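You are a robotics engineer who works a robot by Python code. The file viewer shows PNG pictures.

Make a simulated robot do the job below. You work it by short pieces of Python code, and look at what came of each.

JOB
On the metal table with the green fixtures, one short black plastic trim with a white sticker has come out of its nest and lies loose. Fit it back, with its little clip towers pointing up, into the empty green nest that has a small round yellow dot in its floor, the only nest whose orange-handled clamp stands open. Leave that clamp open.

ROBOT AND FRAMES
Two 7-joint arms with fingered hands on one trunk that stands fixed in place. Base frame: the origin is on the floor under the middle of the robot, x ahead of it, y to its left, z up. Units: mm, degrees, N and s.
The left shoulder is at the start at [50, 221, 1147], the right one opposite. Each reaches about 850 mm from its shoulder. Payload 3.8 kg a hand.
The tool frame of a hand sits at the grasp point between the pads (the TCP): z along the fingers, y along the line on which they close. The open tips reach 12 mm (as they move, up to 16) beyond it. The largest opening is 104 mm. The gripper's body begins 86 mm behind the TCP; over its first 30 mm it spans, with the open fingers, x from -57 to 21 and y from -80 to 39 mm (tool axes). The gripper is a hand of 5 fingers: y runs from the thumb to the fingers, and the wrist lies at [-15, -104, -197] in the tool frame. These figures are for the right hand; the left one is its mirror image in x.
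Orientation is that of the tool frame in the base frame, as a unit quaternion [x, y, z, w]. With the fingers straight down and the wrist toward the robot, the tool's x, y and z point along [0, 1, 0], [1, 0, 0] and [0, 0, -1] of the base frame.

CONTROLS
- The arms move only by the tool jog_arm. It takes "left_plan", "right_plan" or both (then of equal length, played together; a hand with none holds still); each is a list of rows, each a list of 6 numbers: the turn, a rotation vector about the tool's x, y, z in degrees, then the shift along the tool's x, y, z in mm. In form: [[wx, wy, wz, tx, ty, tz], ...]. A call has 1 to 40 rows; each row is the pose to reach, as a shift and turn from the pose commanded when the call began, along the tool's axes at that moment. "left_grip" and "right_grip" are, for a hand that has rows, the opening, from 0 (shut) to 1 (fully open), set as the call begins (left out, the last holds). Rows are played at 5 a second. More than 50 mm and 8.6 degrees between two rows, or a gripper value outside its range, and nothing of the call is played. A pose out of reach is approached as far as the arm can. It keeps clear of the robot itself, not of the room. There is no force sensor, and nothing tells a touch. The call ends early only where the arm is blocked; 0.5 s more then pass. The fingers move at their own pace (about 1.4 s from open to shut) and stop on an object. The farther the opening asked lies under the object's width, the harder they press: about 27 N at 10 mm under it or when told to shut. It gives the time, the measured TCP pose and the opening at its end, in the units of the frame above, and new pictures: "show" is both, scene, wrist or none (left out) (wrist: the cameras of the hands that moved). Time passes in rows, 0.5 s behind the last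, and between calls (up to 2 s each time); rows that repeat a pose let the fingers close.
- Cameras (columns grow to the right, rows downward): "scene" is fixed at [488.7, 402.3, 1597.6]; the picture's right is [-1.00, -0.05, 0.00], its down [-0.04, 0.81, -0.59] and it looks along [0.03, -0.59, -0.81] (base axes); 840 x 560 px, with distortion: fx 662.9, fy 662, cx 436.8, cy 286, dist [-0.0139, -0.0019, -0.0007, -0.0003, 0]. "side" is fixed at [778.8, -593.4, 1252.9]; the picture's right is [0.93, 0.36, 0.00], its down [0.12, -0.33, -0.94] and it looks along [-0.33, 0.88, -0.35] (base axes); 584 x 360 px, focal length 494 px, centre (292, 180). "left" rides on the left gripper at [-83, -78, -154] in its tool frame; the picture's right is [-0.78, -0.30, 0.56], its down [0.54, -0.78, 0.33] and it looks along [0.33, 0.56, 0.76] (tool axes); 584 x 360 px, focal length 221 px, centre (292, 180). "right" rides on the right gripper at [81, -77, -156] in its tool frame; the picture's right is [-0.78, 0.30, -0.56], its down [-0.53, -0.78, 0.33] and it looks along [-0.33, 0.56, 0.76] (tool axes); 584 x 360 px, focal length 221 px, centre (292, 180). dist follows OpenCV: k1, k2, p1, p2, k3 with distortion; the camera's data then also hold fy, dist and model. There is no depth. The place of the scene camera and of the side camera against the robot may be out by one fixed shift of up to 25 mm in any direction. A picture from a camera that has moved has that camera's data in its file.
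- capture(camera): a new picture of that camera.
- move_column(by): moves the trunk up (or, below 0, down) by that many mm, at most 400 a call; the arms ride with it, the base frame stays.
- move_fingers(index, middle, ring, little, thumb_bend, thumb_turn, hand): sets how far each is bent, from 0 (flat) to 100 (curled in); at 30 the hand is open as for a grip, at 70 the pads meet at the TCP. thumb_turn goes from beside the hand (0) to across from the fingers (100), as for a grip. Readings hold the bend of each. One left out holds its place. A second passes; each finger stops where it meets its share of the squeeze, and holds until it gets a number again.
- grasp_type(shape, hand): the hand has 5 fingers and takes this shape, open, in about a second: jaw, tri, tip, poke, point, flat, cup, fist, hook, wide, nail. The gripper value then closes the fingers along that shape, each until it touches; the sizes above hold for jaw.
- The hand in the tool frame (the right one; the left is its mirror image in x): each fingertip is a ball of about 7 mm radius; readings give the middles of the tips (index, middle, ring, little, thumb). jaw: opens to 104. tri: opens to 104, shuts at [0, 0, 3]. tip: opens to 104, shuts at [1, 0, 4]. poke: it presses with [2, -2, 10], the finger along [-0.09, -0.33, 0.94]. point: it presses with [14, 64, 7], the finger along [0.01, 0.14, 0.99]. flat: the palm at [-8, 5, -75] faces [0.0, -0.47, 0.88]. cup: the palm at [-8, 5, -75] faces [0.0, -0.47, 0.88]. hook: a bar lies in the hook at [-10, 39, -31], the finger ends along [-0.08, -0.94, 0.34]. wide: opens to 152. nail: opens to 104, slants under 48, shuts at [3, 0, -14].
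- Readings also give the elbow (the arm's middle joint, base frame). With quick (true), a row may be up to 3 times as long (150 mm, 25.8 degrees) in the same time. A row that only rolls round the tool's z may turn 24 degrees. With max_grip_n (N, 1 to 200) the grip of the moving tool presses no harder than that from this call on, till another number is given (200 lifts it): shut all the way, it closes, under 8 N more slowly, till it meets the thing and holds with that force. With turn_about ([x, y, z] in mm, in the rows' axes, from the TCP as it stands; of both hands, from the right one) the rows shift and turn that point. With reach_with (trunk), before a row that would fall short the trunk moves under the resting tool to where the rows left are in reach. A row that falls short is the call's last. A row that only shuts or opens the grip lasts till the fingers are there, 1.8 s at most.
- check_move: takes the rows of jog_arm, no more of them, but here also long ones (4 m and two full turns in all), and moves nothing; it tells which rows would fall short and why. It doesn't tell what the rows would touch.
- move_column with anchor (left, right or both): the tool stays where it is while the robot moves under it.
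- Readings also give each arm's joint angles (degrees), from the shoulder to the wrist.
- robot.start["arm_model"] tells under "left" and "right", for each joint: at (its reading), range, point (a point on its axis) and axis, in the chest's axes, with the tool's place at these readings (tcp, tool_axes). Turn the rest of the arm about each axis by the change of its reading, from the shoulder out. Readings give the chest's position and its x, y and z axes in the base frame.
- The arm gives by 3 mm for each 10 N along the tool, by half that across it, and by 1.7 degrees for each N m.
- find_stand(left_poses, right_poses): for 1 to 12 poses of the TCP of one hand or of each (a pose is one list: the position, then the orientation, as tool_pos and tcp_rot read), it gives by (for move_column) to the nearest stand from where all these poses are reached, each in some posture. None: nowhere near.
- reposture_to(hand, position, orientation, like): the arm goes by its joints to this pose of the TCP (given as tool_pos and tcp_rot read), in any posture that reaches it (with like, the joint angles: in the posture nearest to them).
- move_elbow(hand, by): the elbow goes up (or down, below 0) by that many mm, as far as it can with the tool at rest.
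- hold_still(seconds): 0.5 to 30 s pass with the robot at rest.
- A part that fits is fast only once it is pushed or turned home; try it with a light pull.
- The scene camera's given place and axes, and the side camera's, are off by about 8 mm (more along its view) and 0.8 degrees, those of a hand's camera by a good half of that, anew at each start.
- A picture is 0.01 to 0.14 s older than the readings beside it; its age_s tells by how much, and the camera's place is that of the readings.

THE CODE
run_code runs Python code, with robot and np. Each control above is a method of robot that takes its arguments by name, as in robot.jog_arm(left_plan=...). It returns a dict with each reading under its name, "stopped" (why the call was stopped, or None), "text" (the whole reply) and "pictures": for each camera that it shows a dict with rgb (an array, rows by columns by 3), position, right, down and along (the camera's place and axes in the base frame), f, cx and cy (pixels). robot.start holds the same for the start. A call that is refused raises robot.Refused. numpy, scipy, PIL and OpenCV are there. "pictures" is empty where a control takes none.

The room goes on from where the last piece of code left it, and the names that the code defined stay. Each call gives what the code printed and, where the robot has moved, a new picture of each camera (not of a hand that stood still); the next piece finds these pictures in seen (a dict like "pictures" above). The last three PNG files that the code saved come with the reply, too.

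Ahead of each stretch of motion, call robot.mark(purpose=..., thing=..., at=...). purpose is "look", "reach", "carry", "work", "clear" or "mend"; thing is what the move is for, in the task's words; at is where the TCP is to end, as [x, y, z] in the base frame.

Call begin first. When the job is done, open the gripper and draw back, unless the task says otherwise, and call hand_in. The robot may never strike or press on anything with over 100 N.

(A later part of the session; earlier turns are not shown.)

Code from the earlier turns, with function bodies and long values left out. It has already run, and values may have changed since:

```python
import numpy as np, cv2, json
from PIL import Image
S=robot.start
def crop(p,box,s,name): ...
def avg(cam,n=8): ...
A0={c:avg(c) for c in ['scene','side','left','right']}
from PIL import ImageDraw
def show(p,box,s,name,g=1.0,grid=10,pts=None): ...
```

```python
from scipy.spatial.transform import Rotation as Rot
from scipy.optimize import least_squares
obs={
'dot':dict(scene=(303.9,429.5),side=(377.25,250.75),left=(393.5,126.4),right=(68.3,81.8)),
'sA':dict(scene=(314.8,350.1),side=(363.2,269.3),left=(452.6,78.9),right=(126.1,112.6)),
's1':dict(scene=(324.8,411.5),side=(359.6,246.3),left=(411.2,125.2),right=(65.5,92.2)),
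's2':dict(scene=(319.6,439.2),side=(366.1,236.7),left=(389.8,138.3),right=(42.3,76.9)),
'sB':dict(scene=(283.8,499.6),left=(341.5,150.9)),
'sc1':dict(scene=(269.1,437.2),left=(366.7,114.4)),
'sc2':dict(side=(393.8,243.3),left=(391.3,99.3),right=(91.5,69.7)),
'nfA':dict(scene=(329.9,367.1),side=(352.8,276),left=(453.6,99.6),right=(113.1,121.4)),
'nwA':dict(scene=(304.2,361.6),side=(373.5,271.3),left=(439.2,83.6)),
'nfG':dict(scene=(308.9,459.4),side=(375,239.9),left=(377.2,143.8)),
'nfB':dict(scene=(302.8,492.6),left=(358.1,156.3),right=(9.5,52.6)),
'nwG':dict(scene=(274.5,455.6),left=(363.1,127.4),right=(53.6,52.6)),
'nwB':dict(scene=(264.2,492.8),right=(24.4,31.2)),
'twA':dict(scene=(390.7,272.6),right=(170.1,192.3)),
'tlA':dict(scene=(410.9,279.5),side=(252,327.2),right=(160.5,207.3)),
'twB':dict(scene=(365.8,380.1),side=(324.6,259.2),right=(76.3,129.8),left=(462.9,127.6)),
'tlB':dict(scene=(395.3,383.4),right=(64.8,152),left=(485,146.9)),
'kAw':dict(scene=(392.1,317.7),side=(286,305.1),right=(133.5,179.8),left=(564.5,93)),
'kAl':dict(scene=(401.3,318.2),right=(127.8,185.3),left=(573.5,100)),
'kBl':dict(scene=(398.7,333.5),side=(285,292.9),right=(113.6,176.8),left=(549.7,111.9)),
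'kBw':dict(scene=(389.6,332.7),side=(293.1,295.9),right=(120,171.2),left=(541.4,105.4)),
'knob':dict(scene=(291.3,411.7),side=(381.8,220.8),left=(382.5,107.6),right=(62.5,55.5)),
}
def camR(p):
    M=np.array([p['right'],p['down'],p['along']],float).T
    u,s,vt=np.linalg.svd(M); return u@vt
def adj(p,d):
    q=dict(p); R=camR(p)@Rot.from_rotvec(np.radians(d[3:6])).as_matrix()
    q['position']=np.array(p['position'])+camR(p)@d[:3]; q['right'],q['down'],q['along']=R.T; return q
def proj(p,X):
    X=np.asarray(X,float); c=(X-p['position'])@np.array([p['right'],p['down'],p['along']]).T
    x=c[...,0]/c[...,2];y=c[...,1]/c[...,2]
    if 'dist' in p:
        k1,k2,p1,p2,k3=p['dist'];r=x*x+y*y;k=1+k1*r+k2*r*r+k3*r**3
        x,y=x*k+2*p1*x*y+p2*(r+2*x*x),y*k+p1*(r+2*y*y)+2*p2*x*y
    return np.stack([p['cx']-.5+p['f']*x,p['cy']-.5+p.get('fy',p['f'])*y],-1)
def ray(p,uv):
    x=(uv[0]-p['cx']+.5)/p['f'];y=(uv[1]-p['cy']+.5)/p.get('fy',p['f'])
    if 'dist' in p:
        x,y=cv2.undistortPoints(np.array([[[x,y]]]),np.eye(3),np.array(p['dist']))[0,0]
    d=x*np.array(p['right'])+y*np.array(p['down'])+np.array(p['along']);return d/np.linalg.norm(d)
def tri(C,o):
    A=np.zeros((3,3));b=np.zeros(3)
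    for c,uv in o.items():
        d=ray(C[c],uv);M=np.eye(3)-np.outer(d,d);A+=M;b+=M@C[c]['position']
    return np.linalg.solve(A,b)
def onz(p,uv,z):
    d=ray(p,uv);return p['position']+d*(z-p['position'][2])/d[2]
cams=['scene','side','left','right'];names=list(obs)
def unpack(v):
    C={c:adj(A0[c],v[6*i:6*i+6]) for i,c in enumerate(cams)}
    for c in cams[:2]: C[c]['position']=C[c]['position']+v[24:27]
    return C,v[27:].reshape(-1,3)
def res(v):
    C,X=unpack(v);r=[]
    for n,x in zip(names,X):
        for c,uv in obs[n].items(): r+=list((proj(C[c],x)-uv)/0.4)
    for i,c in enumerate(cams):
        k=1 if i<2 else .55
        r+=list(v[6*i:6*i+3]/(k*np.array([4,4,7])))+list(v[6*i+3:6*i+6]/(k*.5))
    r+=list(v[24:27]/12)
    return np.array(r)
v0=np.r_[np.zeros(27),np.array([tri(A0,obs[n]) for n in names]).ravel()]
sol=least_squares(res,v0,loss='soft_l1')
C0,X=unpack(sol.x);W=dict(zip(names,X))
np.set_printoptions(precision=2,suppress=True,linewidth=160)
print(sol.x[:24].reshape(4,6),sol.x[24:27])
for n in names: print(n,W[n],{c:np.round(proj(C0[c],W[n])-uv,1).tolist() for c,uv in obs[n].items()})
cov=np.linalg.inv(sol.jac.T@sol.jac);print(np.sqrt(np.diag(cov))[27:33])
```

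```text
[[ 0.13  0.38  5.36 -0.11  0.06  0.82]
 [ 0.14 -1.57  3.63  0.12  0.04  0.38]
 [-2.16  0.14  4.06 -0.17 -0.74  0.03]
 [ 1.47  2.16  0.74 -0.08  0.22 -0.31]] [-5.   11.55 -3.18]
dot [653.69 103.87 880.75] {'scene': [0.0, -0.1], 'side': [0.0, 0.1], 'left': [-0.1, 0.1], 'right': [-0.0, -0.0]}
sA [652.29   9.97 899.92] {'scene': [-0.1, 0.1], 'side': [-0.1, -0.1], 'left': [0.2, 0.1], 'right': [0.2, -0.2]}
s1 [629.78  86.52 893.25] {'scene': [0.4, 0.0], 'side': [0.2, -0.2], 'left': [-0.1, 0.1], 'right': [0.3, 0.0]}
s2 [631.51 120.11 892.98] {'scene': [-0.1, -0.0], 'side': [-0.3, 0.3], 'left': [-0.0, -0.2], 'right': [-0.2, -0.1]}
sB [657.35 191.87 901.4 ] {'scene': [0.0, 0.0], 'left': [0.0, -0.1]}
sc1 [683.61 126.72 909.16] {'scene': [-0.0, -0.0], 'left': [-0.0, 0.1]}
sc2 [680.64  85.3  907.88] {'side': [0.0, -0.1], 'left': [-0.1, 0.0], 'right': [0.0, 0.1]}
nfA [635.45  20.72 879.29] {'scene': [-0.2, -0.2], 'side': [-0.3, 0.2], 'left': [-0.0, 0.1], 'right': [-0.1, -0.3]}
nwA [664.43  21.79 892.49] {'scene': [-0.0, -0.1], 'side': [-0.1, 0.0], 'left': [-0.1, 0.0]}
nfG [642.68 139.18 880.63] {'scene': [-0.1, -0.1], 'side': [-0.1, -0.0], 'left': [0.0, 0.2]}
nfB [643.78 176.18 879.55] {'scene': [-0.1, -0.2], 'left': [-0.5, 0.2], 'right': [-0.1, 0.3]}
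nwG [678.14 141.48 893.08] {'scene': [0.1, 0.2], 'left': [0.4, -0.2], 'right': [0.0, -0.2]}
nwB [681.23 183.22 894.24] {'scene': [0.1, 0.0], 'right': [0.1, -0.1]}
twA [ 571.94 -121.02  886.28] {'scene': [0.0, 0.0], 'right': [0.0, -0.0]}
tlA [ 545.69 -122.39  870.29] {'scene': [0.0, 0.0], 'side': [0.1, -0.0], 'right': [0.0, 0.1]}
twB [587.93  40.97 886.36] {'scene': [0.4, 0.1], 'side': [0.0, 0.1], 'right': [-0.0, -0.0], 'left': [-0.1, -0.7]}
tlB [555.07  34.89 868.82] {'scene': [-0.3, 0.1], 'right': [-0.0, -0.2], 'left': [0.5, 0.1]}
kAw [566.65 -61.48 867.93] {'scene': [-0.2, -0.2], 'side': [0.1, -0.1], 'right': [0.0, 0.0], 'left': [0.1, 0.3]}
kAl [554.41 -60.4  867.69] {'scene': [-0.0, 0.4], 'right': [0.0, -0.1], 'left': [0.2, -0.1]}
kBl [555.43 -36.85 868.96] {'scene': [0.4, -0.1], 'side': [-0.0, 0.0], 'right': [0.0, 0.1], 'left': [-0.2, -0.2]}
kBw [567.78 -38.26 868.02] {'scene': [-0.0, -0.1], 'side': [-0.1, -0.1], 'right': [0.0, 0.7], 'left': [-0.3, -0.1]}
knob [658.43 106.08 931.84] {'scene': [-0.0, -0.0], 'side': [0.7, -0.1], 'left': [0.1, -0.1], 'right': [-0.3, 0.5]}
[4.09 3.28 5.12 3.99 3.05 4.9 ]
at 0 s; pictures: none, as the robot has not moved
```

```python
def pz(c,uv,z): return onz(C0[c],uv,z)
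print('towerA +y base',pz('scene',(393,307),868),pz('scene',(401.5,307.5),868))
print('towerB +y base',pz('scene',(380.5,376.5),868),pz('scene',(389.7,376.7),868),pz('left',(482.5,135),868),pz('left',(489,139.5),868))
print('towerA -y base',pz('side',(267.7,317),868),pz('side',(274.5,318.5),868),pz('right',(149,194.3),868))
print('towerB -y base',pz('side',(300.7,277.3),868),pz('side',(308.5,279),868),pz('right',(87,158),868),pz('right',(92,153),868))
print('table pts')
for o in [dict(scene=(279,515.7),left=(351.2,164)),dict(scene=(323.3,458.7),left=(387.8,150.5)),dict(scene=(332.8,411.7),left=(422,130.5),right=(75.5,107.8),side=(354.8,264))]:
    print(tri(C0,o))
def onx(p,uv,x):
    d=ray(p,uv);return p['position']+d*(x-p['position'][0])/d[0]
def ony(p,uv,y):
    d=ray(p,uv);return p['position']+d*(y-p['position'][1])/d[1]
print('side tower tops')
for uv in [(277,289.7),(273,296),(270.5,296.5),(268.5,302),(276,304),(281,303)]: print(uv,onx(C0['side'],uv,559),ony(C0['side'],uv,-100),ony(C0['side'],uv,-80))
for uv in [(308,255.3),(303.5,261),(311,262),(307,268)]: print(uv,ony(C0['side'],uv,5),ony(C0['side'],uv,25))
print('handle tip',tri(C0,dict(scene=(238.5,399),side=(418.5,210),left=(360.5,78),right=(87,26))))
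print('arm top',tri(C0,dict(scene=(272.5,405.5),side=(395,213.5),left=(372,94),right=(70,42))))
show(C0['scene'],(380,275,415,315),26,'a.png',0.35,grid=5)
show(C0['left'],(475,108,515,146),26,'b.png',0.35,grid=5)
show(C0['side'],(260,283,295,325),26,'c.png',0.35,grid=5)
```

```text
towerA +y base [566.59 -78.09 868.  ] [555.33 -77.71 868.  ]
towerB +y base [573.69  25.5  868.  ] [562.38  25.35 868.  ] [571.71  26.47 868.  ] [561.94  25.52 868.  ]
towerA -y base [554.21 -93.93 868.  ] [563.54 -93.82 868.  ] [557.08 -94.65 868.  ]
towerB -y base [561.51  10.05 868.  ] [573.64   9.6  868.  ] [562.67   9.16 868.  ] [573.46   9.74 868.  ]
table pts
[671.59 193.28 833.88]
[629.89 131.61 865.34]
[626.2   74.67 867.92]
side tower tops
(277, 289.7) [559.   -73.2  896.89] [ 570.33 -100.    915.63] [561.87 -80.   901.64]
(273, 296) [559.   -86.55 895.72] [ 564.84 -100.    905.41] [556.15 -80.   891.  ]
(270.5, 296.5) [559.   -94.4  899.87] [ 561.47 -100.    903.92] [552.64 -80.   889.45]
(268.5, 302) [ 559.   -100.93  895.98] [ 558.58 -100.    895.29] [549.63 -80.   880.46]
(276, 304) [559.   -77.41 877.97] [ 568.63 -100.    894.76] [560.11 -80.   879.9 ]
(281, 303) [559.   -60.41 868.63] [ 575.33 -100.    897.78] [567.08 -80.   883.05]
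(308, 255.3) [574.21   5.   909.15] [567.41  25.   897.46]
(303.5, 261) [567.53   5.   898.74] [560.5  25.  886.7]
(311, 262) [578.74   5.   899.34] [572.09  25.   887.31]
(307, 268) [572.83   5.   888.49] [565.98  25.   876.09]
handle tip [709.6  106.57 957.76]
arm top [676.53 106.94 947.01]
at 0 s; pictures: a.png, b.png, c.png
```

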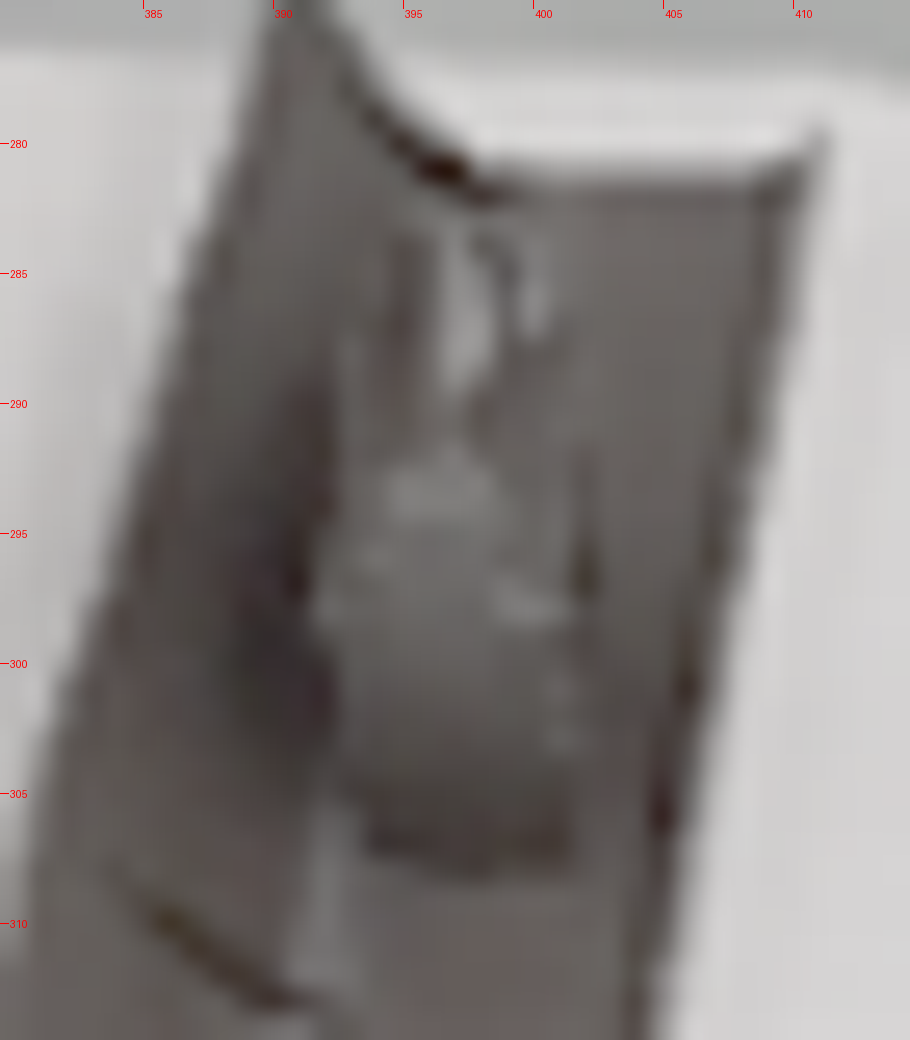

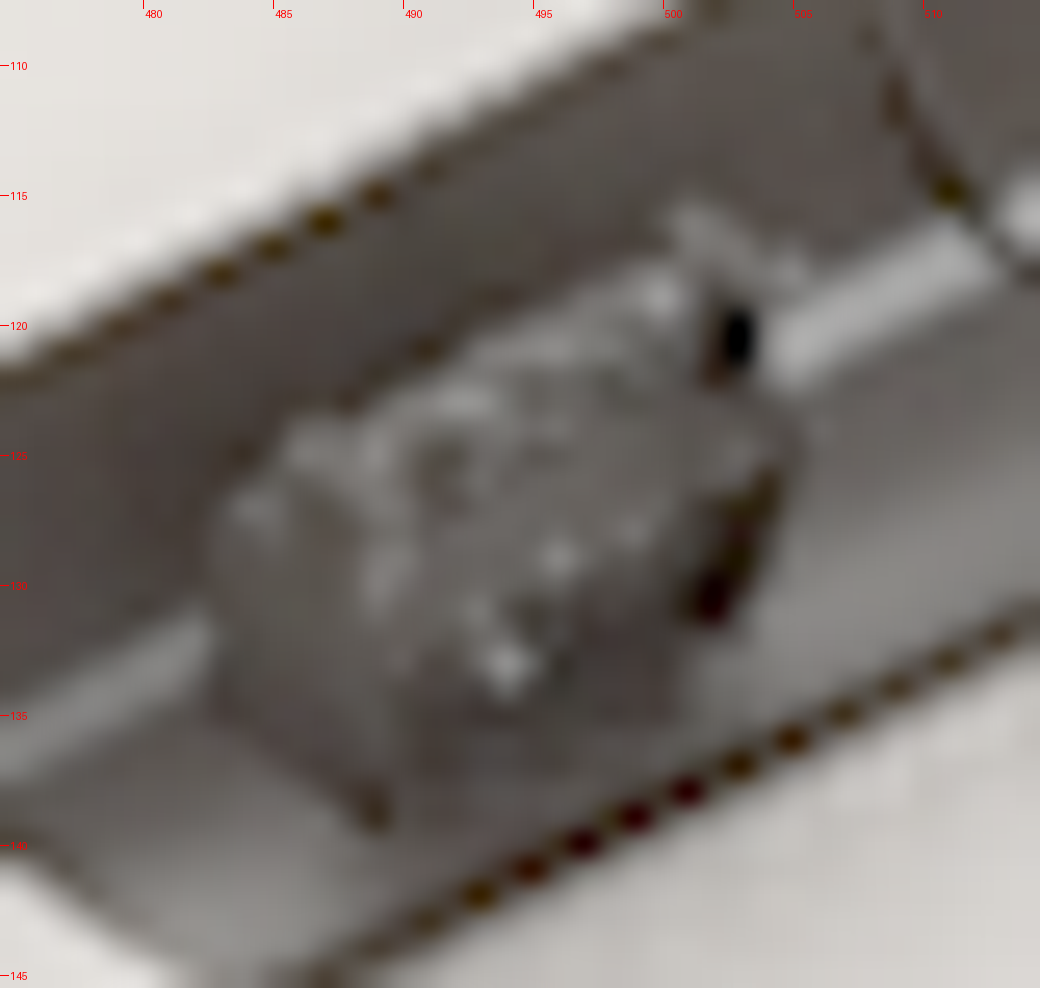

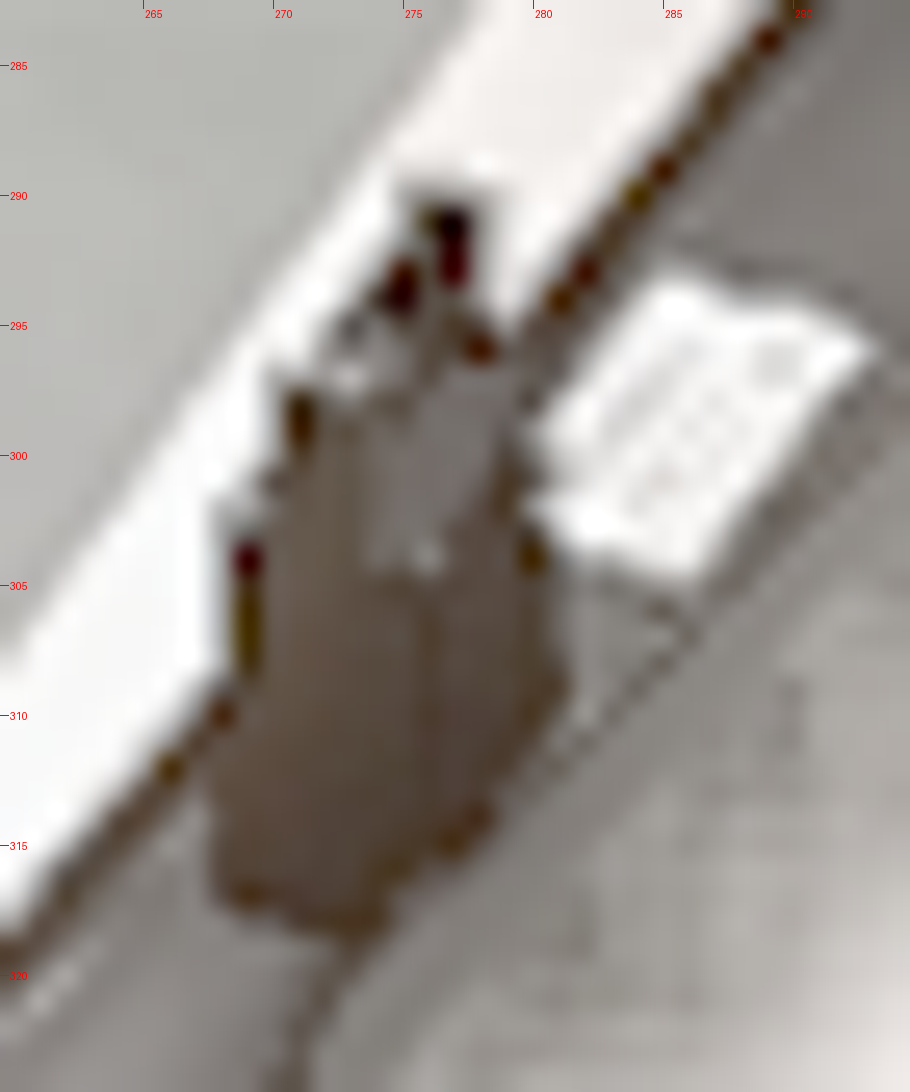

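```python
from scipy.spatial.transform import Slerp
def toolR(a,tilt=30):
    a=np.radians(a);t=np.radians(tilt);Z=np.array([0,0,1.])
    v=np.array([np.sin(a),np.cos(a),0]);u=np.array([np.cos(a),-np.sin(a),0])
    return Rot.from_matrix(np.array([u*np.cos(t)+Z*np.sin(t),-v,u*np.sin(t)-Z*np.cos(t)]).T)
cmd=[np.array(S['left_tool_pos'],float),Rot.from_quat(S['left_tcp_rot'])]
def rows_of(poses):
    p0,R0=cmd
    return [list(map(float,np.r_[np.degrees((R0.inv()*R).as_rotvec()),R0.inv().apply(np.array(p)-p0)])) for p,R in poses]
def ease(n): 
    t=np.arange(1,n+1)/n; return 0.5*t+0.5*(3*t**2-2*t**3)
def path(p1,R1,n,via=None):
    p0,R0=cmd;sl=Slerp([0,1],Rot.concatenate([R0,R1]));p1=np.array(p1,float);out=[]
    for s in ease(n):
        p=p0+(p1-p0)*s if via is None else (1-s)**2*p0+2*s*(1-s)*np.array(via)+s*s*p1
        out.append((p,sl(min(s,1))))
    return out
def go(poses,**k):
    r=robot.jog_arm(left_plan=rows_of(poses),**k)
    cmd[0],cmd[1]=np.array(poses[-1][0],float),poses[-1][1]
    print('stopped',r['stopped'],'t',r['time'],'pos',r['left_tool_pos'],'cmd',cmd[0],'rot err',np.degrees((Rot.from_quat(r['left_tcp_rot'])*cmd[1].inv()).as_rotvec()),'open',r['left_opening'])
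    print(r['left_fingertips'],r['left_joint angles'],r['left_elbow'],r['chest position'])
    return r
Rg=toolR(4.1)
hov=np.array([543,-85,932.])
pp=path(hov,Rg,17,via=[520,-20,1030])
print(robot.check_move(left_plan=rows_of(pp+[([559,-86,885],Rg),([570,-70,925],Rg),([625,56,920],Rg),([650,56,918],Rg),([650,56,898],Rg),([600,56,980],Rg)]))['text'])
```

```text
every row is in reach
left fingertips at the last pose, as now bent (base frame): [[591.0, -1.0, 975.0], [606.0, -3.0, 983.0], [619.0, -5.0, 994.0], [623.0, -2.0, 1018.0], [604.0, 115.0, 979.0]]
at 0 s; pictures: scene, side
```

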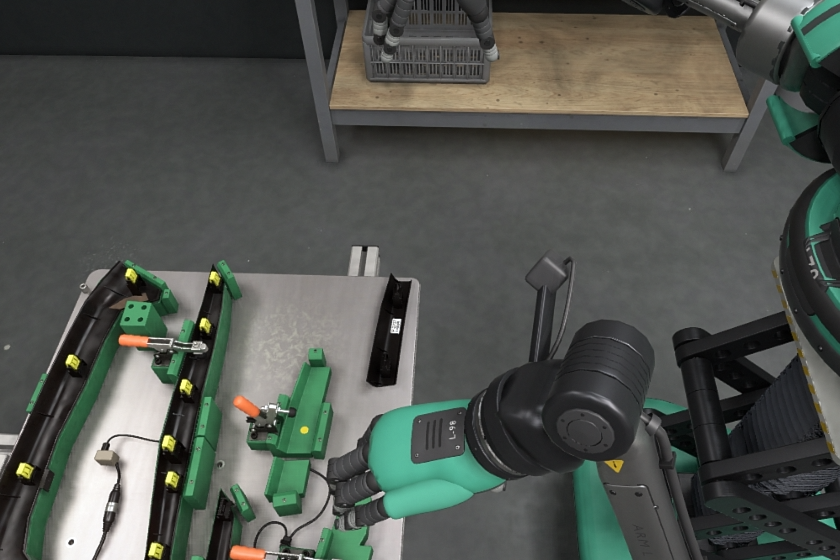

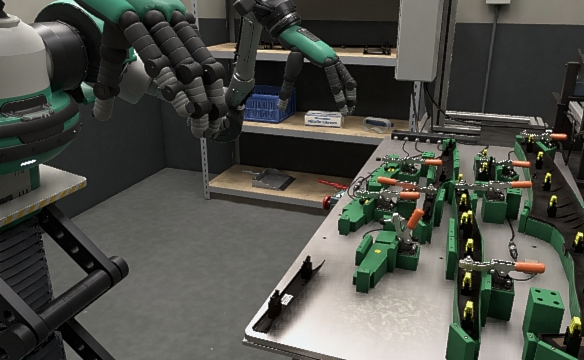

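```python
robot.mark(purpose='reach',thing='short black plastic trim with the white sticker',at=[560,-86,884])
r=robot.grasp_type(shape='tip',hand='left');print(r['text'])
r=go(pp,left_grip=0.34)
print(r['text'])
```

```text
time: 0.9
left_tool_pos: [511.1, 232.5, 1066.2]
left_tcp_rot: [0.707, 0.707, 0.001, 0.0]
left_opening: 103.3
left_shape: tip
left_bend: [31.0, 90.0, 93.0, 92.0, 30.0, 97.0]
left_fingertips: [[-1.0, 57.9, 2.8], [8.9, -3.4, -41.6], [25.9, -6.8, -52.1], [37.4, -7.4, -55.1], [0.0, -59.6, 1.4]]
left_joint angles: [55.8, 33.3, -13.6, 117.1, 38.8, -115.0, 28.0]
left_elbow: [251.0, 376.8, 1000.5]
right_tool_pos: [515.9, -221.8, 1153.7]
right_tcp_rot: [0.707, 0.707, 0.0, 0.0]
right_opening: 103.8
right_shape: jaw
right_bend: [30.0, 30.0, 30.0, 30.0, 30.0, 97.0]
right_fingertips: [[6.0, 58.0, 3.2], [-11.6, 59.3, 4.2], [-27.8, 58.9, -0.4], [-44.4, 56.9, -19.1], [0.0, -58.2, 2.3]]
right_joint angles: [90.7, 51.1, -44.9, 107.8, -113.1, 104.5, -137.0]
right_elbow: [249.8, -433.6, 1143.3]
trunk travel left (down, up): [-225.0, 231.0]
chest position: [11.2, 0.0, 1152.8]
chest axes: [[0.99, 0.0, -0.141], [0.0, 1.0, 0.0], [0.141, 0.0, 0.99]]
stopped None t 4.8 pos [543.8, -84.1, 931.6] cmd [543. -85. 932.] rot err [-0.13 -0.04  0.15] open 35.1
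[[0.4, 23.5, 3.7], [9.5, -4.2, -47.1], [25.0, -7.2, -54.6], [37.0, -8.0, -61.6], [-0.3, -24.9, 3.1]] [63.8, 17.7, -55.6, 96.2, 56.4, -66.1, -42.5] [295.8, 286.2, 998.0] [11.3, -0.2, 1152.9]
time: 4.8
left_tool_pos: [543.8, -84.1, 931.6]
left_tcp_rot: [0.965, -0.033, 0.259, 0.01]
left_opening: 35.1
left_shape: tip
left_bend: [56.0, 93.0, 95.0, 96.0, 56.0, 100.0]
left_fingertips: [[0.4, 23.5, 3.7], [9.5, -4.2, -47.1], [25.0, -7.2, -54.6], [37.0, -8.0, -61.6], [-0.3, -24.9, 3.1]]
left_joint angles: [63.8, 17.7, -55.6, 96.2, 56.4, -66.1, -42.5]
left_elbow: [295.8, 286.2, 998.0]
right_tool_pos: [516.4, -222.1, 1153.2]
right_tcp_rot: [0.707, 0.707, -0.001, -0.001]
right_opening: 103.8
right_shape: jaw
right_bend: [30.0, 30.0, 30.0, 30.0, 30.0, 97.0]
right_fingertips: [[6.0, 58.0, 3.2], [-11.6, 59.3, 4.2], [-27.8, 58.9, -0.4], [-44.4, 56.9, -19.1], [0.0, -58.2, 2.3]]
right_joint angles: [90.7, 51.1, -44.9, 107.7, -113.2, 104.5, -137.0]
right_elbow: [249.8, -433.6, 1143.3]
left joints allow a turn about the tool's z of: [150.0, -120.0]
trunk travel left (down, up): [-225.0, 231.0]
chest position: [11.3, -0.2, 1152.9]
chest axes: [[0.99, 0.0, -0.1411], [0.0, 1.0, 0.0001], [0.1411, -0.0001, 0.99]]
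at 5 s; pictures: scene, left, side
```

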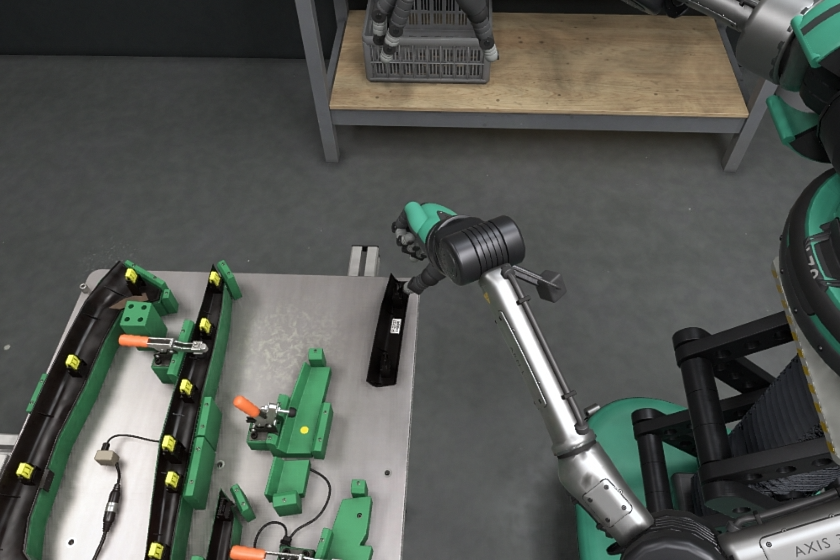

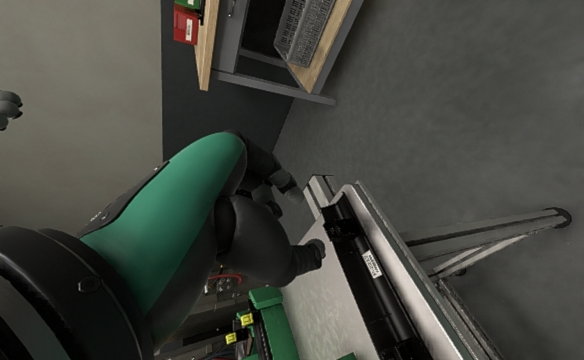

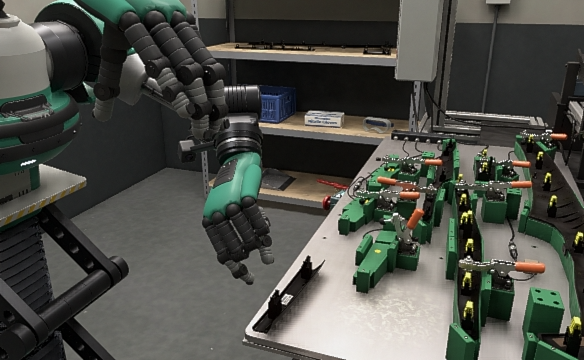

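```python
r1=r
A1={c:avg(c) for c in cams}
def corr(A,v=None):
    v=sol.x if v is None else v
    C={c:adj(A[c],v[6*cams.index(c):6*cams.index(c)+6]) for c in A}
    for c in C:
        if c in cams[:2]: C[c]['position']=C[c]['position']+v[24:27]
    return C
C1=corr(A1)
def tips(r): return np.array(r['left_tool_pos'])+Rot.from_quat(r['left_tcp_rot']).apply(np.array(r['left_fingertips']))
T=tips(r1)[[0,4]];print(T)
pts=np.array([W[n] for n in names if n[0] in 'tk' and n!='knob']+list(T))
for c in cams: print(c,proj(C1[c],T))
show(C1['left'],(270,165,420,300),8,'a.png',0.45,pts=proj(C1['left'],pts))
show(C1['side'],(215,235,335,345),10,'b.png',0.6,pts=proj(C1['side'],pts))
show(C1['right'],(40,110,190,260),8,'c.png',0.6,pts=proj(C1['right'],pts))
```

```text
[[ 544.37 -107.7   928.65]
 [ 546.8   -59.35  928.71]]
scene [[409.43 261.39]
 [404.88 292.24]]
side [[254.61 279.66]
 [271.96 261.21]]
left [[288.7  199.2 ]
 [306.31 249.31]]
right [[154.64 194.53]
 [123.02 176.  ]]
at 5 s; pictures: a.png, b.png, c.png
```

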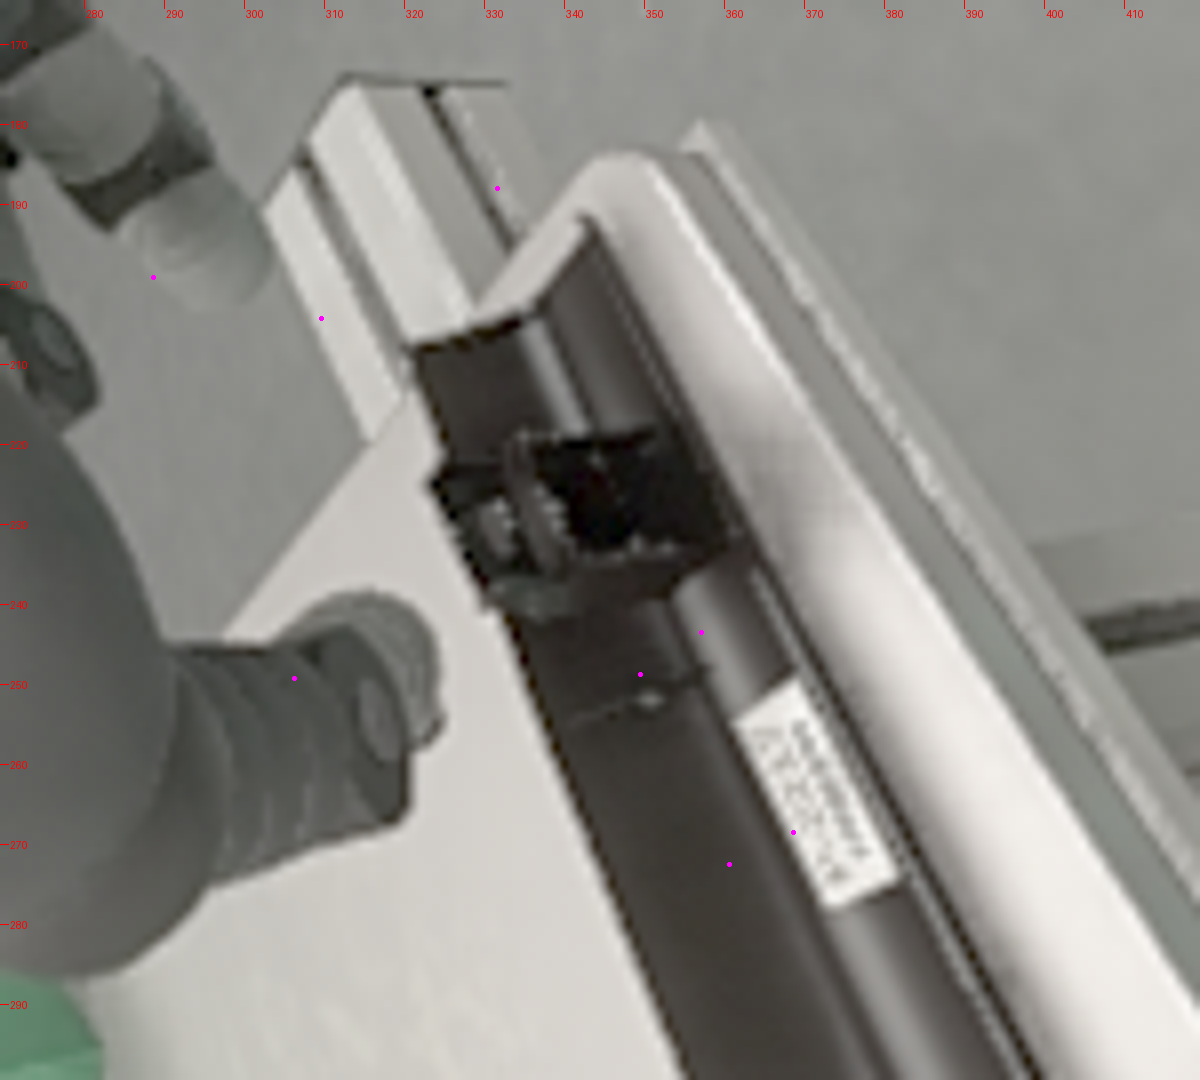

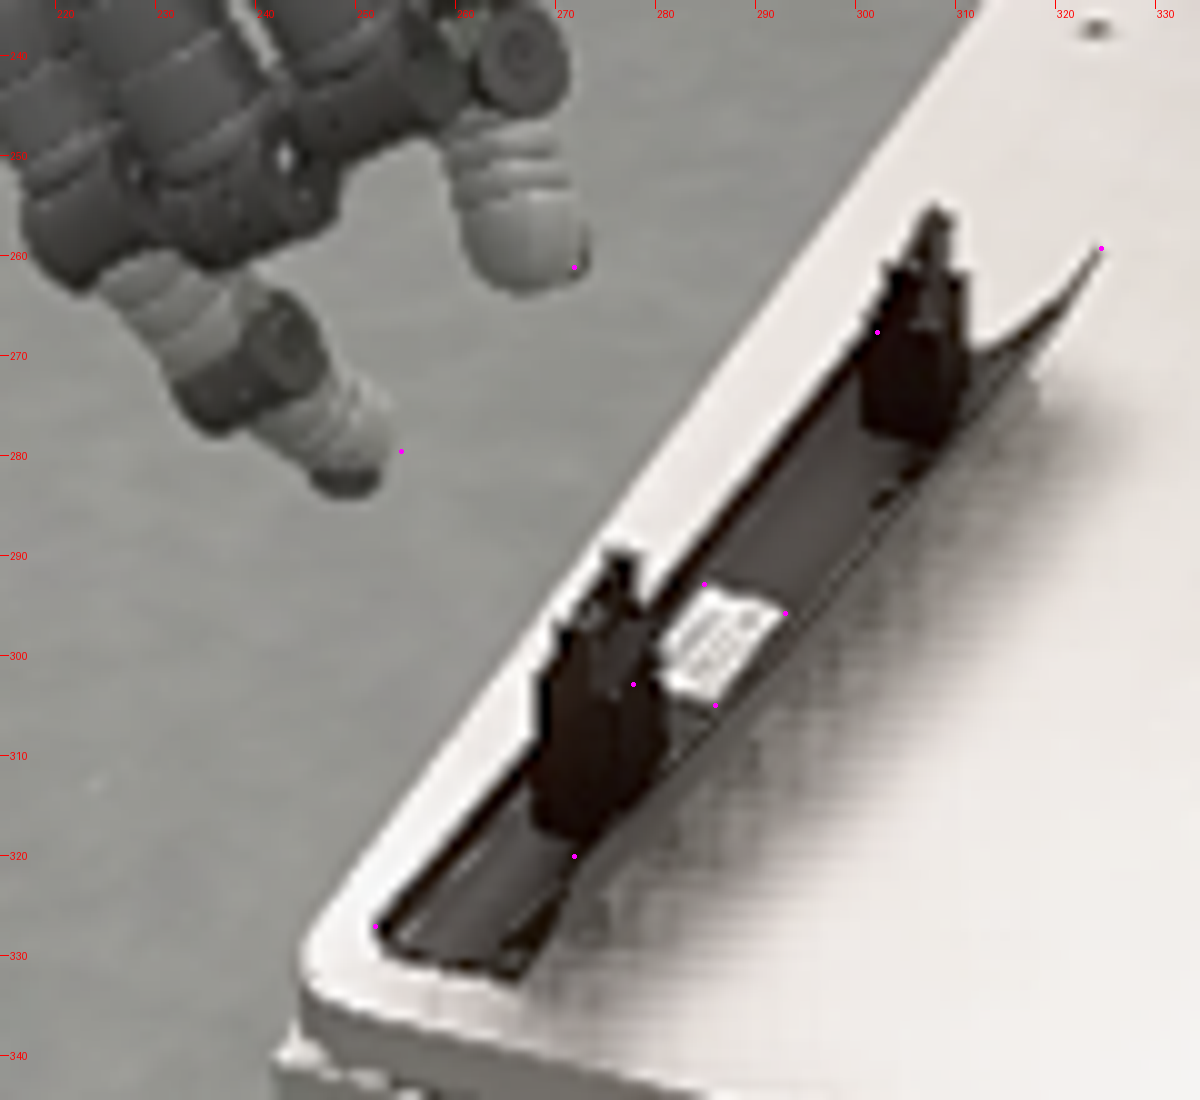

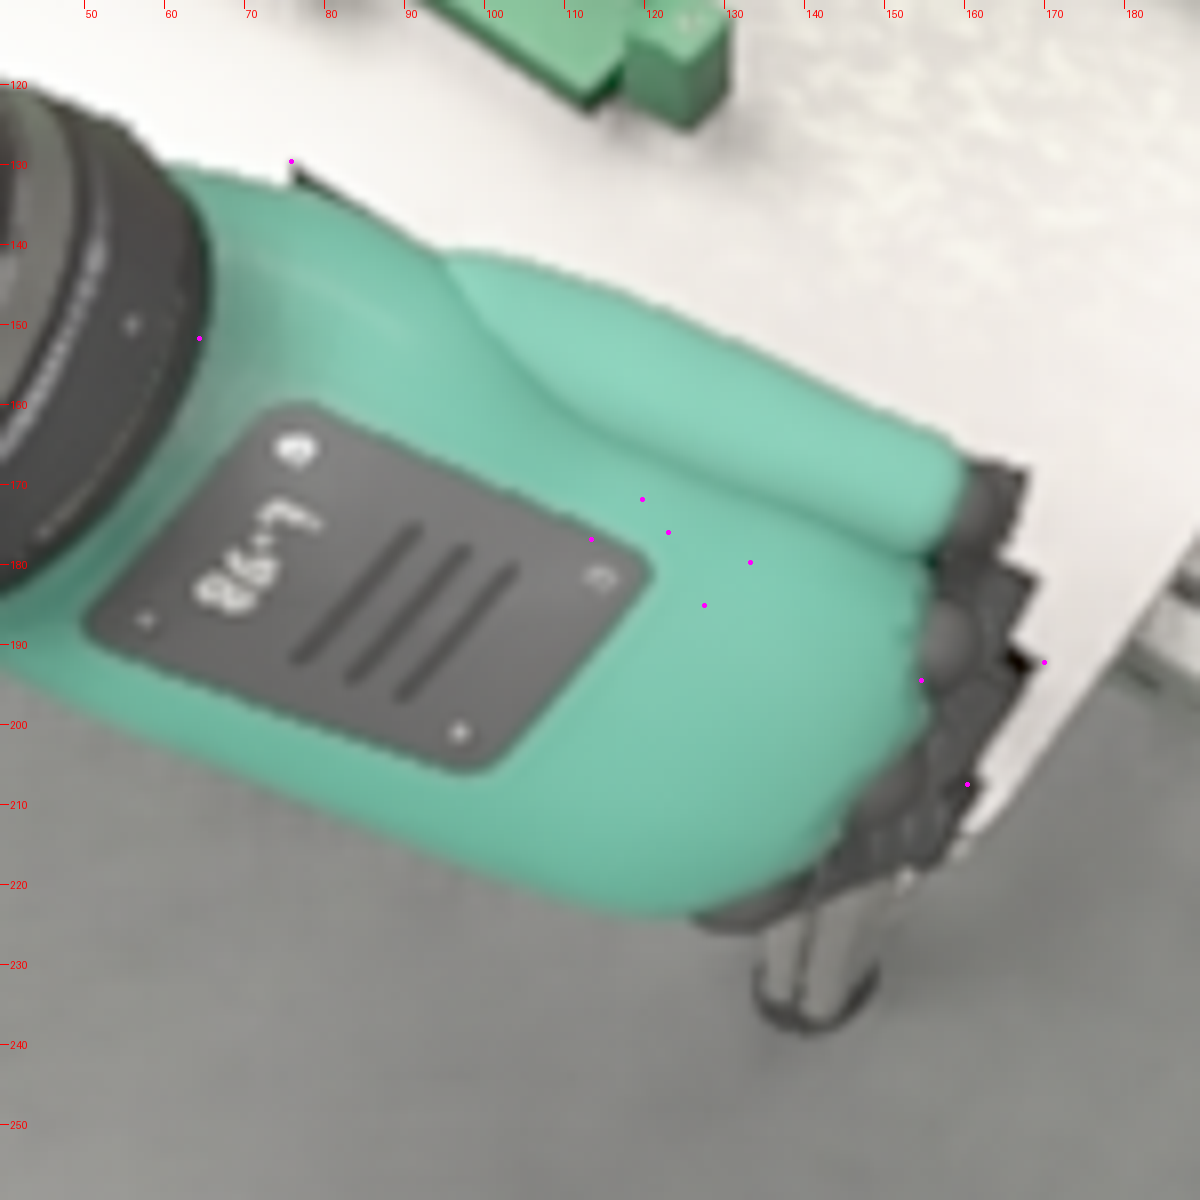

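```python
show(C1['scene'],(380,225,440,315),12,'a.png',0.55,pts=proj(C1['scene'],pts))
show(C1['left'],(220,270,440,360),6,'b.png',0.55)
show(C1['left'],(315,205,370,255),20,'c.png',0.35,grid=5)
```

```text
at 5 s; pictures: a.png, b.png, c.png
```

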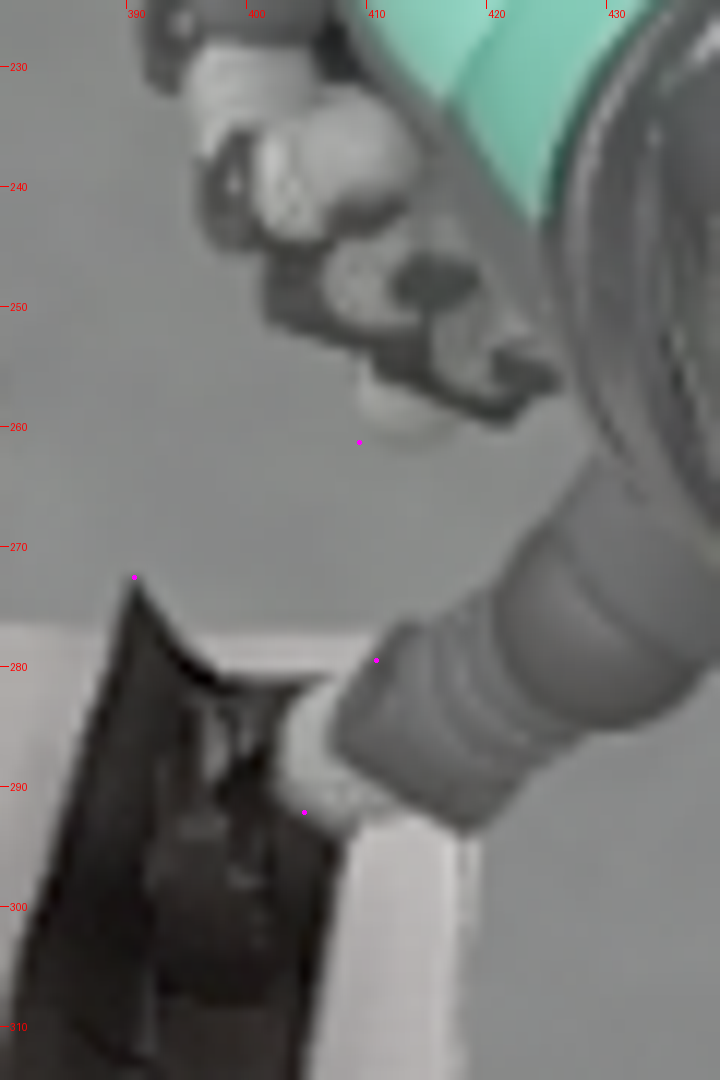

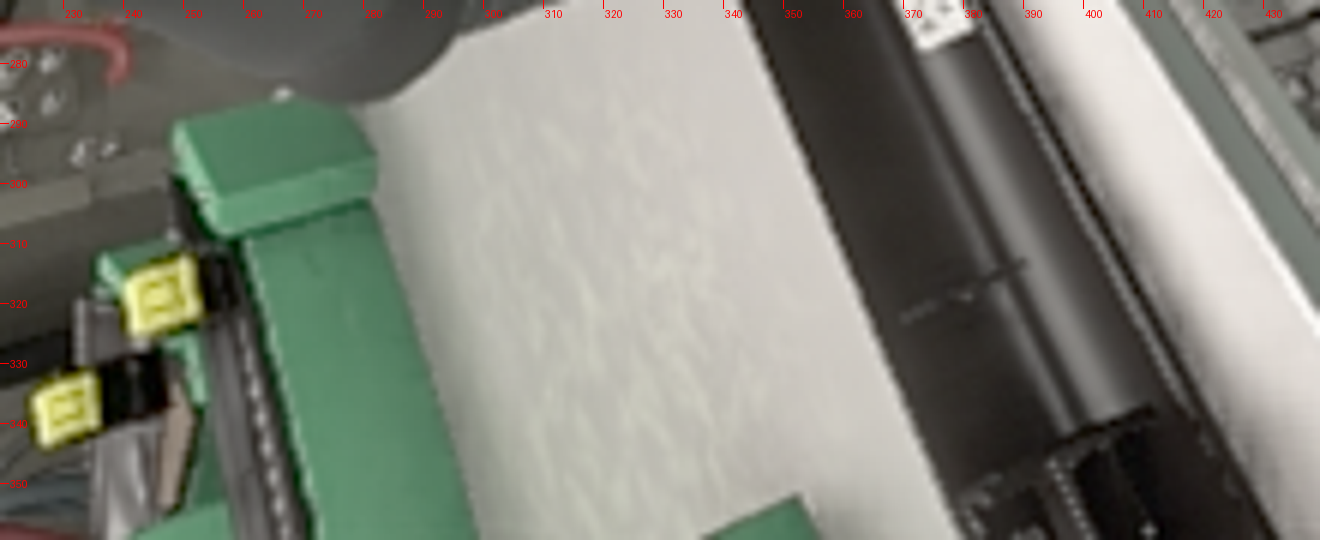

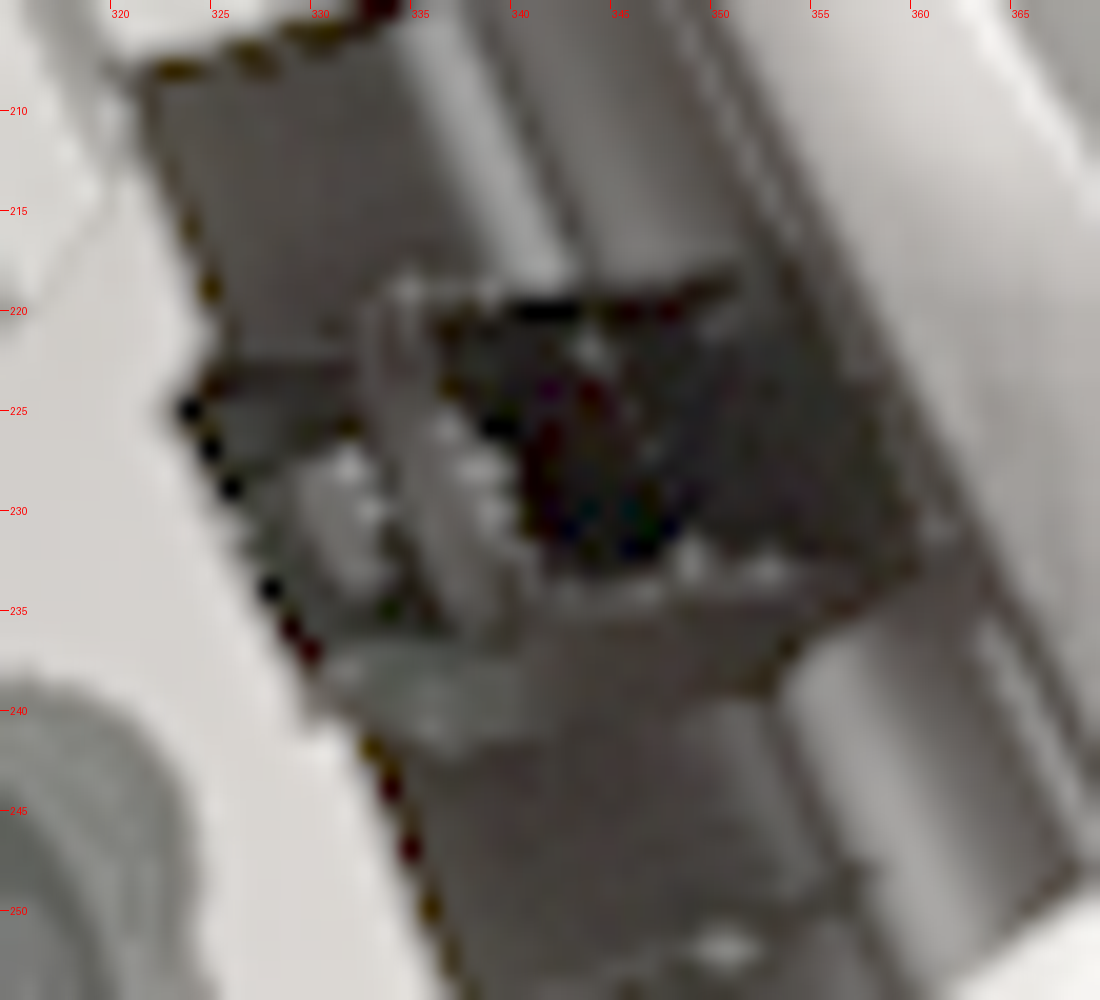

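```python
views={c:(c,A0[c]) for c in cams}; views['left1']=('left',A1['left'])
for n,uv in dict(twA=(320.75,207.6),tlA=(342.75,191.25),kAw=(361.4,254.75),kAl=(369.25,249.4),kBl=(381.9,274.75),kBw=(373.1,278.25)).items(): obs[n]['left1']=uv
obs['idx1']=dict(left1=(296.75,196.1),side=(249,279.2),scene=(413.5,257.6))
obs['thb1']=dict(left1=(315.5,247.25),side=(266.9,258),scene=(408.3,287.6))
known={'idx1':(T[0],0.9),'thb1':(T[1],0.9)}
def BA():
    names=list(obs);hv=[k for k in views if views[k][0] in('left','right')];o=27+6*len(hv)
    def unp(v):
        C={}
        for k,(c,p) in views.items():
            i=cams.index(c);q=adj(p,v[6*i:6*i+6])
            if i<2:q['position']=q['position']+v[24:27]
            else:
                j=27+6*hv.index(k);q=adj(q,v[j:j+6])
            C[k]=q
        return C,v[o:].reshape(-1,3)
    def res(v):
        C,X=unp(v);r=[]
        for n,x in zip(names,X):
            sg=0.8 if n in known else 0.4
            for c,uv in obs[n].items(): r+=list((proj(C[c],x)-uv)/sg)
            if n in known: r+=list((x-known[n][0])/known[n][1])
        for i,c in enumerate(cams):
            k=1 if i<2 else .55
            r+=list(v[6*i:6*i+3]/(k*np.array([5,5,9])))+list(v[6*i+3:6*i+6]/(k*.6))
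        r+=list(v[24:27]/12)
        r+=list((v[27:o].reshape(-1,6)/np.array([.6,.6,.6,.15,.15,.15])).ravel())
        return np.array(r)
    V={k:p for k,(c,p) in views.items()}
    v0=np.r_[np.zeros(o),np.array([tri(V,obs[n]) if len(obs[n])>1 else known[n][0] for n in names]).ravel()]
    s=least_squares(res,v0,loss='soft_l1',f_scale=2)
    C,X=unp(s.x);W=dict(zip(names,X))
    print(s.x[:24].reshape(4,6),s.x[24:27],'\n',s.x[27:o].reshape(-1,6))
    for n in names: print(n,W[n],{c:np.round(proj(C[c],W[n])-uv,1).tolist() for c,uv in obs[n].items()},W[n]-known[n][0] if n in known else '')
    return s,C,W
sol,C0,W=BA()
print('towerA +y base',pz('scene',(393,307),W['kAw'][2]),pz('scene',(401.5,307.5),W['kAw'][2]),pz('left1',(353,239),W['kAw'][2]),pz('left1',(360.5,232.7),W['kAw'][2]))
print('towerA -y base',pz('side',(267.7,317),W['kAw'][2]),pz('side',(274.5,318.5),W['kAw'][2]),pz('right',(149,194.3),W['kAw'][2]),pz('left1',(352,218.3),W['kAw'][2]))
print('blade top',tri(C0,dict(left1=(322.7,224.7),side=(272,296.5))),tri(C0,dict(left1=(329.7,240),side=(276.5,289.7))))
print('shoulder -x -y',tri(C0,dict(left1=(334.7,218.5),side=(268.3,302))))
```

```text
[[ 1.01  1.58 -4.28 -0.45  0.04  0.74]
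 [ 1.01  0.46 -0.64  0.06  0.06  0.27]
 [-7.65  1.94  6.54 -0.24 -1.05 -0.01]
 [ 0.14 -0.47  0.59  0.09  0.13 -0.12]] [-0.3  13.14 -1.42] 
 [[-0.01 -0.07  0.03 -0.01 -0.04  0.04]
 [ 0.01 -0.02  0.01  0.02  0.03 -0.02]
 [-0.21  0.15  0.06 -0.04 -0.08 -0.04]]
dot [659.76 111.49 876.11] {'scene': [-0.0, -0.1], 'side': [-0.0, 0.0], 'left': [-0.1, 0.1], 'right': [-0.0, 0.0]} 
sA [658.32  16.18 895.49] {'scene': [-0.1, 0.1], 'side': [-0.1, -0.1], 'left': [0.2, 0.2], 'right': [0.2, -0.3]} 
s1 [635.47  93.8  888.78] {'scene': [0.4, 0.1], 'side': [0.2, -0.2], 'left': [-0.1, 0.1], 'right': [0.4, 0.0]} 
s2 [637.21 127.89 888.58] {'scene': [-0.1, 0.0], 'side': [-0.3, 0.2], 'left': [-0.0, -0.2], 'right': [-0.1, -0.0]} 
sB [663.36 200.78 897.47] {'scene': [0.1, 0.1], 'left': [0.0, -0.1]} 
sc1 [690.08 134.63 905.21] {'scene': [-0.0, -0.0], 'left': [-0.0, 0.0]} 
sc2 [687.09  92.59 903.7 ] {'side': [0.0, -0.1], 'left': [-0.1, 0.0], 'right': [0.0, 0.1]} 
nfA [641.25  27.12 874.48] {'scene': [-0.2, -0.2], 'side': [-0.3, 0.2], 'left': [0.0, 0.2], 'right': [-0.1, -0.4]} 
nwA [670.65  28.23 887.99] {'scene': [-0.0, -0.1], 'side': [-0.1, 0.0], 'left': [-0.1, 0.0]} 
nfG [648.58 147.28 875.96] {'scene': [-0.2, -0.0], 'side': [-0.1, -0.0], 'left': [0.1, 0.2]} 
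nfB [649.63 184.88 875.1 ] {'scene': [-0.1, -0.2], 'left': [-0.5, 0.2], 'right': [-0.1, 0.3]} 
nwG [684.55 149.68 888.83] {'scene': [0.1, 0.3], 'left': [0.4, -0.3], 'right': [0.0, -0.2]} 
nwB [687.68 192.03 890.13] {'scene': [0.1, 0.0], 'right': [0.1, -0.1]} 
twA [ 576.83 -117.08  879.98] {'scene': [0.1, 0.3], 'right': [0.2, 0.2], 'left1': [-0.2, 0.1]} 
tlA [ 549.96 -118.08  864.88] {'scene': [0.2, -0.0], 'side': [-0.1, 0.1], 'right': [-0.0, 0.2], 'left1': [-0.1, 0.3]} 
twB [592.97  47.58 881.59] {'scene': [0.4, 0.2], 'side': [-0.0, 0.1], 'right': [-0.0, -0.0], 'left': [-0.2, -0.6]} 
tlB [559.63  41.43 863.87] {'scene': [-0.4, 0.1], 'right': [-0.1, -0.2], 'left': [0.4, 0.2]} 
kAw [571.5  -56.01 862.95] {'scene': [-0.3, -0.1], 'side': [0.2, -0.2], 'right': [-0.1, -0.2], 'left': [-0.0, 0.4], 'left1': [-0.0, -0.5]} 
kAl [559.04 -54.92 863.04] {'scene': [-0.1, 0.3], 'right': [-0.1, -0.4], 'left': [0.2, -0.1], 'left1': [0.1, -0.2]} 
kBl [560.09 -31.33 863.88] {'scene': [0.3, -0.1], 'side': [-0.0, 0.0], 'right': [0.1, 0.0], 'left': [-0.2, -0.1], 'left1': [0.0, 0.0]} 
kBw [572.64 -32.83 862.98] {'scene': [-0.1, -0.2], 'side': [-0.1, -0.1], 'right': [0.1, 0.6], 'left': [-0.1, -0.1], 'left1': [0.1, 0.2]} 
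knob [664.45 113.5  928.16] {'scene': [0.0, -0.0], 'side': [0.6, -0.2], 'left': [0.1, -0.1], 'right': [-0.3, 0.4]} 
idx1 [ 544.01 -108.06  927.98] {'left1': [0.3, 0.2], 'side': [0.3, -0.8], 'scene': [-0.2, -0.7]} [-0.37 -0.36 -0.67]
thb1 [546.47 -59.06 928.99] {'left1': [-0.3, 0.4], 'side': [0.2, 1.3], 'scene': [0.5, -0.3]} [-0.33  0.29  0.28]
towerA +y base [571.32 -72.93 862.95] [559.9  -72.56 862.95] [571.83 -72.85 862.95] [558.54 -72.29 862.95]
towerA -y base [558.88 -89.31 862.95] [568.34 -89.17 862.95] [561.57 -90.   862.95] [558.98 -89.5  862.95]
blade top [566.05 -89.69 896.05] [565.62 -73.03 896.09]
shoulder -x -y [559.45 -90.05 885.65]
at 5 s; pictures: none, as the robot has not moved
```

```python
r2=go(path([562.8,-82.7,883.3],Rg,7))
A2={c:avg(c,6) for c in ['scene','side','left']};C2=corr(A2)
T2=tips(r2)[[0,4]];print(T2)
pts=np.array([W[n] for n in names if n[0] in 'tk' and n!='knob']+list(T2))
show(C2['left'],(260,165,390,290),8,'a.png',0.45,pts=proj(C2['left'],pts))
show(C2['side'],(225,245,335,345),10,'b.png',0.5,pts=proj(C2['side'],pts))
show(C2['scene'],(365,250,435,340),11,'c.png',0.5,pts=proj(C2['scene'],pts))
```

```text
stopped None t 6.6 pos [562.2, -82.0, 883.5] cmd [562.8 -82.7 883.3] rot err [-0.1   0.07  0.04] open 35.1
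[[0.4, 23.5, 3.7], [9.5, -4.2, -47.1], [25.0, -7.2, -54.6], [37.0, -8.0, -61.6], [-0.3, -24.9, 3.1]] [60.8, 17.1, -57.0, 90.0, 56.0, -60.2, -47.9] [284.0, 281.6, 984.1] [11.2, -0.1, 1152.9]
[[ 562.72 -105.6   880.53]
 [ 565.25  -57.26  880.62]]
at 7 s; pictures: scene, left, side, a.png, b.png, c.png
```

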